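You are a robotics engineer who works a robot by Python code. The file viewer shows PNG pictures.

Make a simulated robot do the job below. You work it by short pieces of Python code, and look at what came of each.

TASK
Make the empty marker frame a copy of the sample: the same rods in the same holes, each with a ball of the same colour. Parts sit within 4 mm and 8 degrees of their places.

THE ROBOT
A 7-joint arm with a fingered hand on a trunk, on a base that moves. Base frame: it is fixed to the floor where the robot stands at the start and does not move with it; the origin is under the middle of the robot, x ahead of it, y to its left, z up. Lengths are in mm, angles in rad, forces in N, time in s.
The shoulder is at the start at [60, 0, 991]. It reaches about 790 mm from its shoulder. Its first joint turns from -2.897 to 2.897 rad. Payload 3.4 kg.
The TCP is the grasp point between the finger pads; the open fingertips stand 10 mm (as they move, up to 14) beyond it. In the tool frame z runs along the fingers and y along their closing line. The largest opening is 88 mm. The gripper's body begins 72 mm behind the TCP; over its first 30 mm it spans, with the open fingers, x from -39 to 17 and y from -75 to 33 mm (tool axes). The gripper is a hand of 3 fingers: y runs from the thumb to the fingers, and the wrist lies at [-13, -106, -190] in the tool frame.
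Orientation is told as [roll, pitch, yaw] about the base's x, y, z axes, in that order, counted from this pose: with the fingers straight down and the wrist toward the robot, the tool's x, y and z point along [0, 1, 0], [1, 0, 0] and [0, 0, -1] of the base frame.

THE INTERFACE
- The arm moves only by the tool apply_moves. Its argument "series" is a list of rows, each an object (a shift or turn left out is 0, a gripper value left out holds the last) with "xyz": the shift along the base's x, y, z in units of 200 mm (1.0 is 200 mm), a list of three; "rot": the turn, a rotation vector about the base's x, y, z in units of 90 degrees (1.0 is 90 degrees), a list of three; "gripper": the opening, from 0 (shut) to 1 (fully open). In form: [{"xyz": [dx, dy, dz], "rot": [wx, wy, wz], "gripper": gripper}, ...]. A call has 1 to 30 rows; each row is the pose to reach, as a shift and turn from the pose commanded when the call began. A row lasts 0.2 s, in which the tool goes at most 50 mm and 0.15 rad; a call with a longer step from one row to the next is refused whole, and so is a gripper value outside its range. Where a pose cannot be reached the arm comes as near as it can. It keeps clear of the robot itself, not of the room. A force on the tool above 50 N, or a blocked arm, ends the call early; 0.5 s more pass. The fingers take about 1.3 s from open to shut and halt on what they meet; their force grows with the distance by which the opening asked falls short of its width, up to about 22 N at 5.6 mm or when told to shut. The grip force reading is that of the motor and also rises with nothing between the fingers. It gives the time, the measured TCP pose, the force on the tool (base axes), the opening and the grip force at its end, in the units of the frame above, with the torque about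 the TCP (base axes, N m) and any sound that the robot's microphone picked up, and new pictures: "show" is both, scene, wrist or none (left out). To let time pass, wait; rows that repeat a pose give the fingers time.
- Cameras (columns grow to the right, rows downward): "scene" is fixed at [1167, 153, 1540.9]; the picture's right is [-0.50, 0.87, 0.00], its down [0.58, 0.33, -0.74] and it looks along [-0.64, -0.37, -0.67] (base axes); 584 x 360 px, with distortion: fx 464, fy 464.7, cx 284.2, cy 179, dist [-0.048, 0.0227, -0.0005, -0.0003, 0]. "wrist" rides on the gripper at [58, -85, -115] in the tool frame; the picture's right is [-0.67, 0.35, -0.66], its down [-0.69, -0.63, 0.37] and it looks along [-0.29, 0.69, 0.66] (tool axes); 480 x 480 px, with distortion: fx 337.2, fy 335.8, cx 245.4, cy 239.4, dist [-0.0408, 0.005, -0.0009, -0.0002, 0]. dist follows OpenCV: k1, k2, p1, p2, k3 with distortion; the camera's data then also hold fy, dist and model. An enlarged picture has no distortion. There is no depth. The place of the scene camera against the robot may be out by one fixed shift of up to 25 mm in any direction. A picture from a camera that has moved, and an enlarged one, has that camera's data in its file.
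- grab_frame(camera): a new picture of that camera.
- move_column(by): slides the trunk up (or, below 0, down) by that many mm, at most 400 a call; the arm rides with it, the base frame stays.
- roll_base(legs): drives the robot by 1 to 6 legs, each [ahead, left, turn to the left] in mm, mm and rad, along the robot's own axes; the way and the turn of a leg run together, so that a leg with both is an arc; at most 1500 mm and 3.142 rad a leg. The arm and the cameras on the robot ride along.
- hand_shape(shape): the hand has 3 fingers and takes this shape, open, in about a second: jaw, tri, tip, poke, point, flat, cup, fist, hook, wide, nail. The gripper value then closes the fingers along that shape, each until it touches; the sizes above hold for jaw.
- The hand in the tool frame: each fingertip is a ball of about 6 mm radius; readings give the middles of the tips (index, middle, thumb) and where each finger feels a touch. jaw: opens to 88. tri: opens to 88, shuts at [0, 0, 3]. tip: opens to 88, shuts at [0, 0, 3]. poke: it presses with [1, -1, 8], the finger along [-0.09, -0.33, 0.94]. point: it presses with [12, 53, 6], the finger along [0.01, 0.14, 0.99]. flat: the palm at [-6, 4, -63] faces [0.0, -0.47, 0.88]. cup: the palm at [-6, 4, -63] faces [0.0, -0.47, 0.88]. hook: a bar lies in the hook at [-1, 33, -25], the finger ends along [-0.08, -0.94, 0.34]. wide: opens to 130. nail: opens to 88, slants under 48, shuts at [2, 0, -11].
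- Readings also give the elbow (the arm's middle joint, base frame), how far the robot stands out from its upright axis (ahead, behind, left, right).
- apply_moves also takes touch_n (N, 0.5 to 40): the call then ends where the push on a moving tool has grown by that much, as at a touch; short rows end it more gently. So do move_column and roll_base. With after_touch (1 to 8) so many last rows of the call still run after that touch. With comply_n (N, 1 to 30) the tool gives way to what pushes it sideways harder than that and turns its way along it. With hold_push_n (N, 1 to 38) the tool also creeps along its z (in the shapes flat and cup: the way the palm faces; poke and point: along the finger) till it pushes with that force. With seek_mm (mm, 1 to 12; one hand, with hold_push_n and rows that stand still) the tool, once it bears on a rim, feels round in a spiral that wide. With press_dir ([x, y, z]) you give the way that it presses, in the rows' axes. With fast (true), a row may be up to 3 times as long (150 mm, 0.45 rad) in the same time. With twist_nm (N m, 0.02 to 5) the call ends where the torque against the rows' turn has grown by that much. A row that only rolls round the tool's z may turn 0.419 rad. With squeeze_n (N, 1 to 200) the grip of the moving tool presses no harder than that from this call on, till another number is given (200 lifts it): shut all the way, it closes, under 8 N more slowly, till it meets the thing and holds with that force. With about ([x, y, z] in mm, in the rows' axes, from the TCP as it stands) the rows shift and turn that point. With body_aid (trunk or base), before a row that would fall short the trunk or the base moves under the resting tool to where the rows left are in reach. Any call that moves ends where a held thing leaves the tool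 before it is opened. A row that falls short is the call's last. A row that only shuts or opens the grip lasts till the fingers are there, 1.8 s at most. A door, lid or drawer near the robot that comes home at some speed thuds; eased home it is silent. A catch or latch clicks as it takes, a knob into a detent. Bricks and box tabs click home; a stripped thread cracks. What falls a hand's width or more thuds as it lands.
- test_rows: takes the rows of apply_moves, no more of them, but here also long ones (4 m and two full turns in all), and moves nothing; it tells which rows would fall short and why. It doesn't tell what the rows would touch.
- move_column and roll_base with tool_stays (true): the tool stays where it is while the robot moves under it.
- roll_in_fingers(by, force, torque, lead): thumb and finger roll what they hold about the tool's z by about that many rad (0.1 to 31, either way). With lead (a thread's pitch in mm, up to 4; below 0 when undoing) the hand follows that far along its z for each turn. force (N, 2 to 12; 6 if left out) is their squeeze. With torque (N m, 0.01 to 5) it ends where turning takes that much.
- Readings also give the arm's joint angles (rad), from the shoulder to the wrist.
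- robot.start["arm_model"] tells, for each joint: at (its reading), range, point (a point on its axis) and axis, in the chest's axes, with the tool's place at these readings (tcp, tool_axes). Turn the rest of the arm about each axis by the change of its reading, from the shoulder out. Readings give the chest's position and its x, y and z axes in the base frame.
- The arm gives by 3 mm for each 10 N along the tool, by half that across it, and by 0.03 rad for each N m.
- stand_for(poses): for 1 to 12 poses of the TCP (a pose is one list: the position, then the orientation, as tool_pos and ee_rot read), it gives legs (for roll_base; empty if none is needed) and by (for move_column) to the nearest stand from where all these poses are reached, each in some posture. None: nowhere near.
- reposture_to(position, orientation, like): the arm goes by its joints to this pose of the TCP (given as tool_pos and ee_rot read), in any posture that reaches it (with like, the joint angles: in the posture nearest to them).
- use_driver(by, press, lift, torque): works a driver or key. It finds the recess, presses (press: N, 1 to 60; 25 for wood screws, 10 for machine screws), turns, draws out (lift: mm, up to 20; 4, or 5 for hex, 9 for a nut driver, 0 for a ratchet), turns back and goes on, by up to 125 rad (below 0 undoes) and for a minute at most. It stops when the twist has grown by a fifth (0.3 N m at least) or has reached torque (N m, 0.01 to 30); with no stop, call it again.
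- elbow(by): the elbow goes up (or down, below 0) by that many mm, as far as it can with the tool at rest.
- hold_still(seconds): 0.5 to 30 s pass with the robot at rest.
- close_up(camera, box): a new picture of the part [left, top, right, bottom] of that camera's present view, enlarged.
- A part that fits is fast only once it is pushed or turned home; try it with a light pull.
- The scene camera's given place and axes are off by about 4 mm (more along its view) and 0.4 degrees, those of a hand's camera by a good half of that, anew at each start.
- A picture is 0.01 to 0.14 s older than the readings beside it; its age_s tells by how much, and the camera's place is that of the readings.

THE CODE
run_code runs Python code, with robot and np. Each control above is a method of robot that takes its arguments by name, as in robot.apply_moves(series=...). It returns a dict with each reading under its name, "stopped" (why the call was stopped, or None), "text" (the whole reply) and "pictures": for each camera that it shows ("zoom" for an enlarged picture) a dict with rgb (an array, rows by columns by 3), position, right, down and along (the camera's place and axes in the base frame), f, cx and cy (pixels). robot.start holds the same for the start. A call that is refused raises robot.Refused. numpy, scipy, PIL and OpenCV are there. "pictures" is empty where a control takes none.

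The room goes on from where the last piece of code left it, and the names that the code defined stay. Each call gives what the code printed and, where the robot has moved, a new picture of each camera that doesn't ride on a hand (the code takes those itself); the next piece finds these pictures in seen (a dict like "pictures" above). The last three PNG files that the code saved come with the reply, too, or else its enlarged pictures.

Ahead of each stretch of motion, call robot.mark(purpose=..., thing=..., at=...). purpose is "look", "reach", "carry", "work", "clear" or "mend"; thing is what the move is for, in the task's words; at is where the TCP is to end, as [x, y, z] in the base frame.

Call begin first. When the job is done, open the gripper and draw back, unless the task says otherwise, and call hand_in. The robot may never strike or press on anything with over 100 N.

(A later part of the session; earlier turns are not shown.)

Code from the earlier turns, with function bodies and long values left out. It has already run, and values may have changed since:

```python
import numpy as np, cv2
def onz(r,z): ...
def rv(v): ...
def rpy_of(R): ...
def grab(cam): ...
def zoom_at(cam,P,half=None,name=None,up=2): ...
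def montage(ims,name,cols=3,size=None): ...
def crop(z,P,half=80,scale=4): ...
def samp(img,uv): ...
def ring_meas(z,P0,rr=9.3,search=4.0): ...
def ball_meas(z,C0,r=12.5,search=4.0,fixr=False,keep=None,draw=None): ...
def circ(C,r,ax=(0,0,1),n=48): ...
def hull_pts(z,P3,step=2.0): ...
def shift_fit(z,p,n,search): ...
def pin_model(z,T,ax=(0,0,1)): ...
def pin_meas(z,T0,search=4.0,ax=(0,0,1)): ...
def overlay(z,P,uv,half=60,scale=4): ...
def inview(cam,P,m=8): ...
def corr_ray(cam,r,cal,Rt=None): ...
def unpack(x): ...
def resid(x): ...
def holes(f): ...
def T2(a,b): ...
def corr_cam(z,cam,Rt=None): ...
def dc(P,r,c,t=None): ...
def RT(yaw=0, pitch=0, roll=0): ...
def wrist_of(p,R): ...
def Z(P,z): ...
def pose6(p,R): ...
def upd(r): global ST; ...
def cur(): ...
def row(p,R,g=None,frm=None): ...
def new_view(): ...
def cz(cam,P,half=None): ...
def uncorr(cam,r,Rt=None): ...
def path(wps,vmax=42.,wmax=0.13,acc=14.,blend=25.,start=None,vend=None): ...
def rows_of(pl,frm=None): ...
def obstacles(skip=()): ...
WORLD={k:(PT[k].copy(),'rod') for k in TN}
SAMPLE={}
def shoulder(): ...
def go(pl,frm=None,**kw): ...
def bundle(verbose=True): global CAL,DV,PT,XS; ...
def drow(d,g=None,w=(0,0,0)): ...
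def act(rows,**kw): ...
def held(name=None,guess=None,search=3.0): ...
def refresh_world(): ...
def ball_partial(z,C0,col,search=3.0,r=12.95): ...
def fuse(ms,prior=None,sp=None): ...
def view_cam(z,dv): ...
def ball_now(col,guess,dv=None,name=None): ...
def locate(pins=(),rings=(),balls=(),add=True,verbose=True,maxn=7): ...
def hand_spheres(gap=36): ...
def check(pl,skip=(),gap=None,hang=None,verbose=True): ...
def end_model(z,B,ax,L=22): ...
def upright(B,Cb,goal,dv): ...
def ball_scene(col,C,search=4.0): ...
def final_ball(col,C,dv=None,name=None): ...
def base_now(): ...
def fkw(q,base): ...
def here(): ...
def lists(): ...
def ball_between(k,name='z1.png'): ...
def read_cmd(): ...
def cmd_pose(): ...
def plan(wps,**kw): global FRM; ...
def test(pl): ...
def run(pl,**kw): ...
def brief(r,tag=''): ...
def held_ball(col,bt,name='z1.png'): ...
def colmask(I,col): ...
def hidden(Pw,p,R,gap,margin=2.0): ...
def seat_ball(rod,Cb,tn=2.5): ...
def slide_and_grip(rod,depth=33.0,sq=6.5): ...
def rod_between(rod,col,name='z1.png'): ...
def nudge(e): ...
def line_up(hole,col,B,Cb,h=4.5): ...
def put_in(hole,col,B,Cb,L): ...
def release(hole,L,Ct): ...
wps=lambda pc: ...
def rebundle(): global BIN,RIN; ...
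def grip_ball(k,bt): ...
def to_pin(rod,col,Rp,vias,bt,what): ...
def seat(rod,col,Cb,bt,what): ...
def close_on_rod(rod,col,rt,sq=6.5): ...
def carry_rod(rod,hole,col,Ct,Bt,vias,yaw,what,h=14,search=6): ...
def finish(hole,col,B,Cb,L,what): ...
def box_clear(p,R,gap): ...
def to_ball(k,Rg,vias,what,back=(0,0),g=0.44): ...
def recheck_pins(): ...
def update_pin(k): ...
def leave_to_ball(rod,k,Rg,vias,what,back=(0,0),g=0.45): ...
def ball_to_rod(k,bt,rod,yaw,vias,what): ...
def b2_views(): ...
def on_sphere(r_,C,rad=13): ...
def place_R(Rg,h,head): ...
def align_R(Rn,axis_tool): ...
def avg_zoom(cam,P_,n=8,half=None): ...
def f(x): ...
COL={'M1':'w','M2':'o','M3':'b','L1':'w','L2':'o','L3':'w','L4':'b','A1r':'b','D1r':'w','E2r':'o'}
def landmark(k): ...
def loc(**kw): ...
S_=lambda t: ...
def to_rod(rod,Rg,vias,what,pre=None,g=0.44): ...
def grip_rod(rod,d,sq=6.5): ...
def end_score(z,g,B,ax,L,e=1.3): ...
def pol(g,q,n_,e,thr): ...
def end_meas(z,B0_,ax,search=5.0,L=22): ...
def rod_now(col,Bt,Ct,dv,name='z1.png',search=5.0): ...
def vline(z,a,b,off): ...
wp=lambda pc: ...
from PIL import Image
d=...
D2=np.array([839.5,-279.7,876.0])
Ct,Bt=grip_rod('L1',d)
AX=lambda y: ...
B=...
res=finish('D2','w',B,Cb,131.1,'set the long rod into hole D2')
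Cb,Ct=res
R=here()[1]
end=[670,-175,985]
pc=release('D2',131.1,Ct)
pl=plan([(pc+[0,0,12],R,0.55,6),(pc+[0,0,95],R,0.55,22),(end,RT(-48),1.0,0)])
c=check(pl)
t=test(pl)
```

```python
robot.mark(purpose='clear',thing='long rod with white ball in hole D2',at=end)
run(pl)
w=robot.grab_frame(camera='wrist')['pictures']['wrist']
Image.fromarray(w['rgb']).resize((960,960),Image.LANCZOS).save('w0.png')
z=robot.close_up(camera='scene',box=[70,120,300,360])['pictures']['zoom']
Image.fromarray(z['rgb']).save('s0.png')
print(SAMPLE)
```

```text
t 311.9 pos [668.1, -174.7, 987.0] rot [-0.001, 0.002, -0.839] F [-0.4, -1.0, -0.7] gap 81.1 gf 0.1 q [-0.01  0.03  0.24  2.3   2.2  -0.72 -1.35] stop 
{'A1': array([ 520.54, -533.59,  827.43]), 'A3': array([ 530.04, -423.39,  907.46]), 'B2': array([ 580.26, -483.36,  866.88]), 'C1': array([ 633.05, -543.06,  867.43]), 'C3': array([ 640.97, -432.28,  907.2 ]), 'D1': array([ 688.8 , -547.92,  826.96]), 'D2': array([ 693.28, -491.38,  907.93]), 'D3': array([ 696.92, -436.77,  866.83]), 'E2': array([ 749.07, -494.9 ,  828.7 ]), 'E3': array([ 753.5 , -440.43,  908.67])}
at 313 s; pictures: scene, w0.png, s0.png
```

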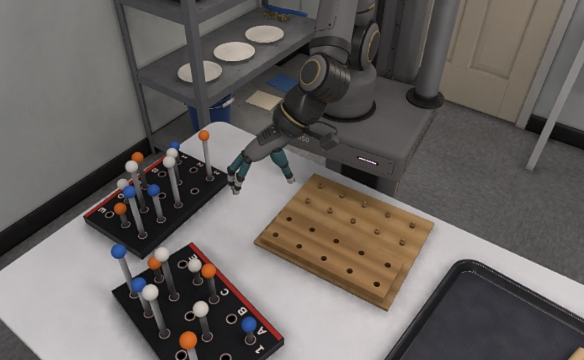

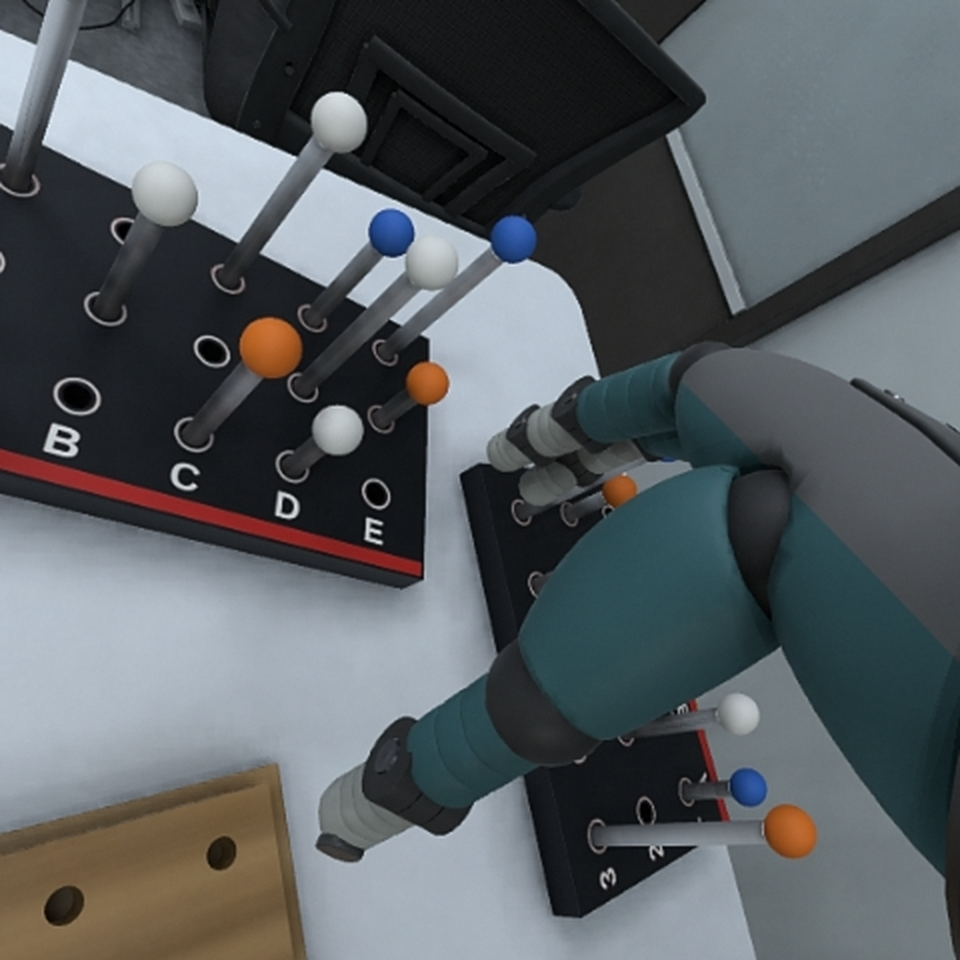

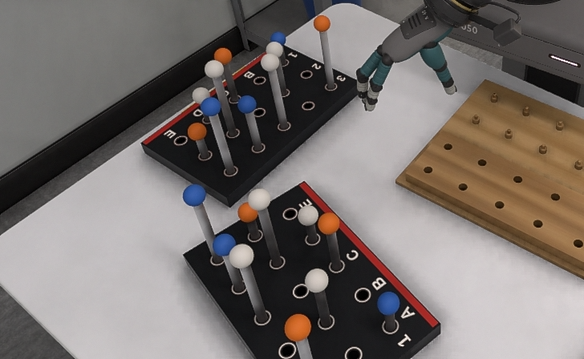

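```python
loc()
for k in sorted(k for k in WORLD if k.endswith('r')):
    try:
        m=landmark(k)
        print(k,COL[k],'two cameras:',None if m is None else np.round(m-WORLD[k][0],2))
    except Exception as e: print(k,'err',repr(e))
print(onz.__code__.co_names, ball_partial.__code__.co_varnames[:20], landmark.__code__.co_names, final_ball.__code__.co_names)
tiles=[]
for box in ([80,125,240,260],[105,235,290,360]):
    z=robot.close_up(camera='scene',box=box)['pictures']['zoom']
    im=Image.fromarray(z['rgb']); tiles.append(im.resize((int(im.width*1.6),int(im.height*1.6)),Image.LANCZOS))
W=sum(t.width for t in tiles);H=max(t.height for t in tiles)
o=Image.new('RGB',(W,H));x=0
for t in tiles:o.paste(t,(x,0));x+=t.width
o.save('cmp.png')
```

```text
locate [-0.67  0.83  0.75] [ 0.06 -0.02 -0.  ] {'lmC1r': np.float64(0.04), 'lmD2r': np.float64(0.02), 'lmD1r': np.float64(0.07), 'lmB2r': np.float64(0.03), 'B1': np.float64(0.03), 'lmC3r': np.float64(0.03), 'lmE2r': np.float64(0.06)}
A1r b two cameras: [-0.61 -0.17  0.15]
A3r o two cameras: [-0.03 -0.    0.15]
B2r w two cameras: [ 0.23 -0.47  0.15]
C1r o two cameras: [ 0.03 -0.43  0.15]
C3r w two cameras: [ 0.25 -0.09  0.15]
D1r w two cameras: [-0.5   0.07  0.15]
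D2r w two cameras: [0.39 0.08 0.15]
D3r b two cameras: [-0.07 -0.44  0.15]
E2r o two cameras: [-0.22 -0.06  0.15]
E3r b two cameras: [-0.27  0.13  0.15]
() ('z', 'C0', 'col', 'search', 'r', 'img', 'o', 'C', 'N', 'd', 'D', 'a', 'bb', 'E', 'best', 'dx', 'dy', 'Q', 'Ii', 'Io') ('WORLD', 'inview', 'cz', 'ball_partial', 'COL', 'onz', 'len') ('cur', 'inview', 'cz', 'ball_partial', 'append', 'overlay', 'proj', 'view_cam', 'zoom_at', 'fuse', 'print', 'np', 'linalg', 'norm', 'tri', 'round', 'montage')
at 325 s; pictures: cmp.png
```

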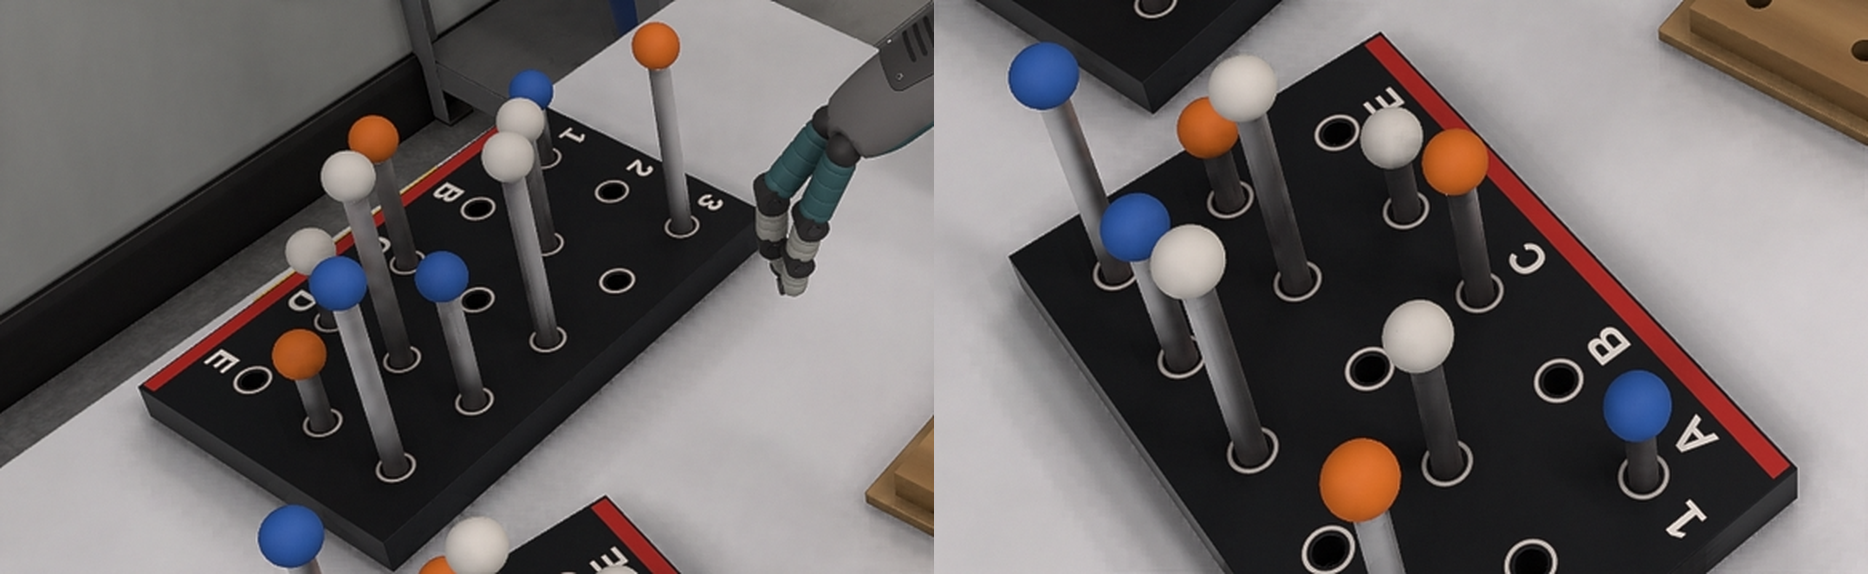

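```python
for k in sorted(k for k in WORLD if k.endswith('r')):
    try:
        r=final_ball(COL[k],WORLD[k][0].copy(),None,'chk.png')
        print('  ->',k,None if r is None else np.round((r[0] if isinstance(r,tuple) else r)-WORLD[k][0],2))
    except Exception as e: print(k,'not measured:',repr(e))
```

```text
ball [ 841.35 -103.07  829.13] off [-0.54 -0.12  0.29] n None 180 miss None
  -> A1r [-0.54 -0.12  0.29]
ball [ 945.89 -138.64  908.88] off [-0.07 -0.05  0.05] n None 180 miss None
  -> A3r [-0.07 -0.05  0.05]
ball [ 876.   -174.22  868.97] off [ 0.22 -0.47  0.13] n None 171 miss None
  -> B2r [ 0.22 -0.47  0.13]
ball [ 805.66 -209.32  869.03] off [ 0.06 -0.41  0.19] n None 169 miss None
  -> C1r [ 0.06 -0.41  0.19]
ball [ 909.86 -244.72  908.86] off [ 0.2  -0.17  0.02] n None 170 miss None
  -> C3r [ 0.2  -0.17  0.02]
ball [ 786.98 -261.79  829.03] off [-0.47  0.1   0.2 ] n None 165 miss None
  -> D1r [-0.47  0.1   0.2 ]
ball [ 839.75 -279.79  908.75] off [ 0.27 -0.08 -0.08] n None 126 miss None
  -> D2r [ 0.27 -0.08 -0.08]
ball [ 891.49 -297.9   869.1 ] off [-0.03 -0.37  0.26] n None 151 miss None
  -> D3r [-0.03 -0.37  0.26]
ball [ 821.12 -332.75  828.99] off [-0.22 -0.06  0.15] n None 124 miss None
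  -> E2r [-0.22 -0.06  0.15]
ball [ 873.07 -350.43  908.92] off [-0.3   0.08  0.08] n None 178 miss None
  -> E3r [-0.3   0.08  0.08]
at 339 s; pictures: chk.png
```

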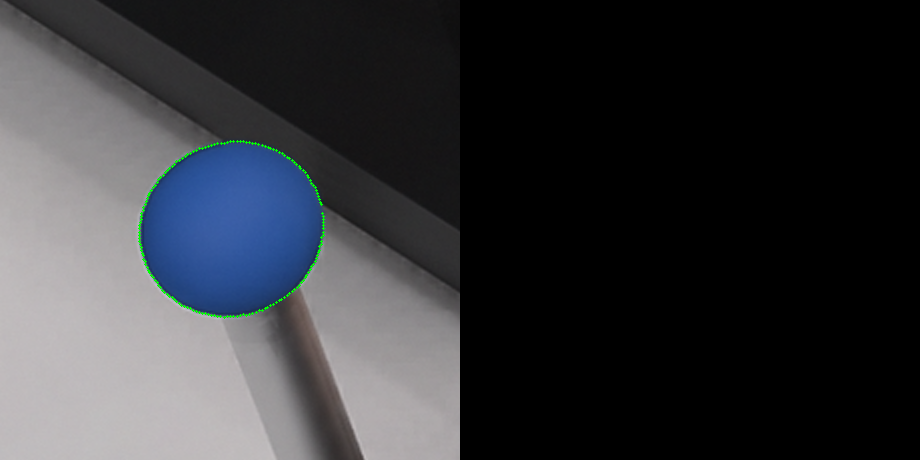

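```python
dv=loc(); print(dv)
if isinstance(dv,tuple): dv=dv[0]
for k in sorted(k for k in WORLD if k.endswith('r')):
    try:
        print(k,end=' '); r=final_ball(COL[k],WORLD[k][0].copy(),dv,'chk.png')
    except Exception as e: print(k,'not measured:',repr(e))
```

```text
locate [-0.63  0.83  0.73] [ 0.05 -0.01 -0.  ] {'lmC1r': np.float64(0.05), 'lmD2r': np.float64(0.03), 'lmD1r': np.float64(0.08), 'lmB2r': np.float64(0.04), 'B1': np.float64(0.06), 'lmC3r': np.float64(0.01), 'lmE2r': np.float64(0.05)}
[-0.63  0.83  0.73  0.   -0.   -0.  ]
A1r ball [ 841.35 -103.07  829.13] off [-0.54 -0.12  0.29] n None 180 miss None
A3r ball [ 945.89 -138.64  908.88] off [-0.07 -0.05  0.05] n None 180 miss None
B2r ball [ 876.02 -174.2   869.  ] off [ 0.24 -0.45  0.16] n 178 170 miss 0.01
C1r ball [ 805.67 -209.29  869.04] off [ 0.07 -0.39  0.2 ] n 180 169 miss 0.02
C3r ball [ 909.94 -244.59  909.02] off [ 0.27 -0.04  0.19] n 166 168 miss 0.03
D1r ball [ 787.03 -261.72  829.11] off [-0.42  0.17  0.28] n 180 165 miss 0.02
D2r ball [ 839.89 -279.6   909.  ] off [0.4  0.1  0.16] n 129 128 miss 0.01
D3r ball [ 891.45 -297.93  868.99] off [-0.06 -0.41  0.15] n 163 151 miss 0.03
E2r ball [ 821.15 -332.71  829.06] off [-0.19 -0.02  0.22] n 175 126 miss 0.01
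E3r ball [ 873.17 -350.24  909.1 ] off [-0.2   0.27  0.27] n 176 179 miss 0.04
at 373 s; pictures: chk.png
```

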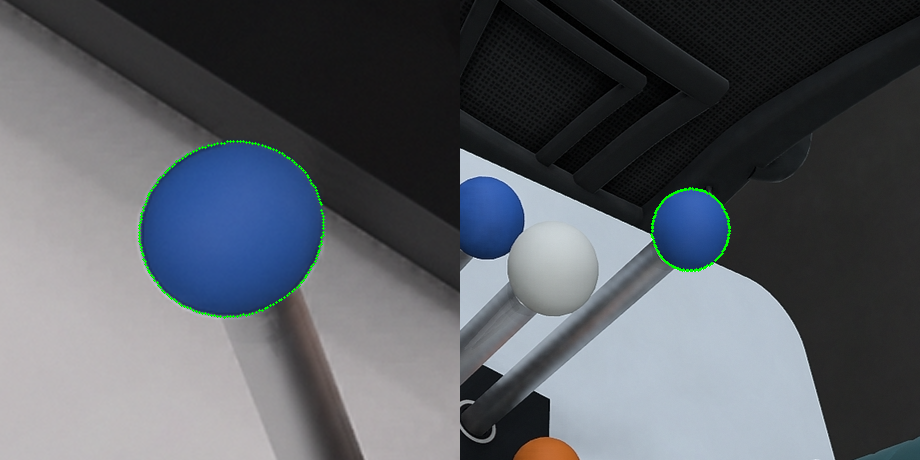

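Request:
hand_in()

```text
Handed in.
```

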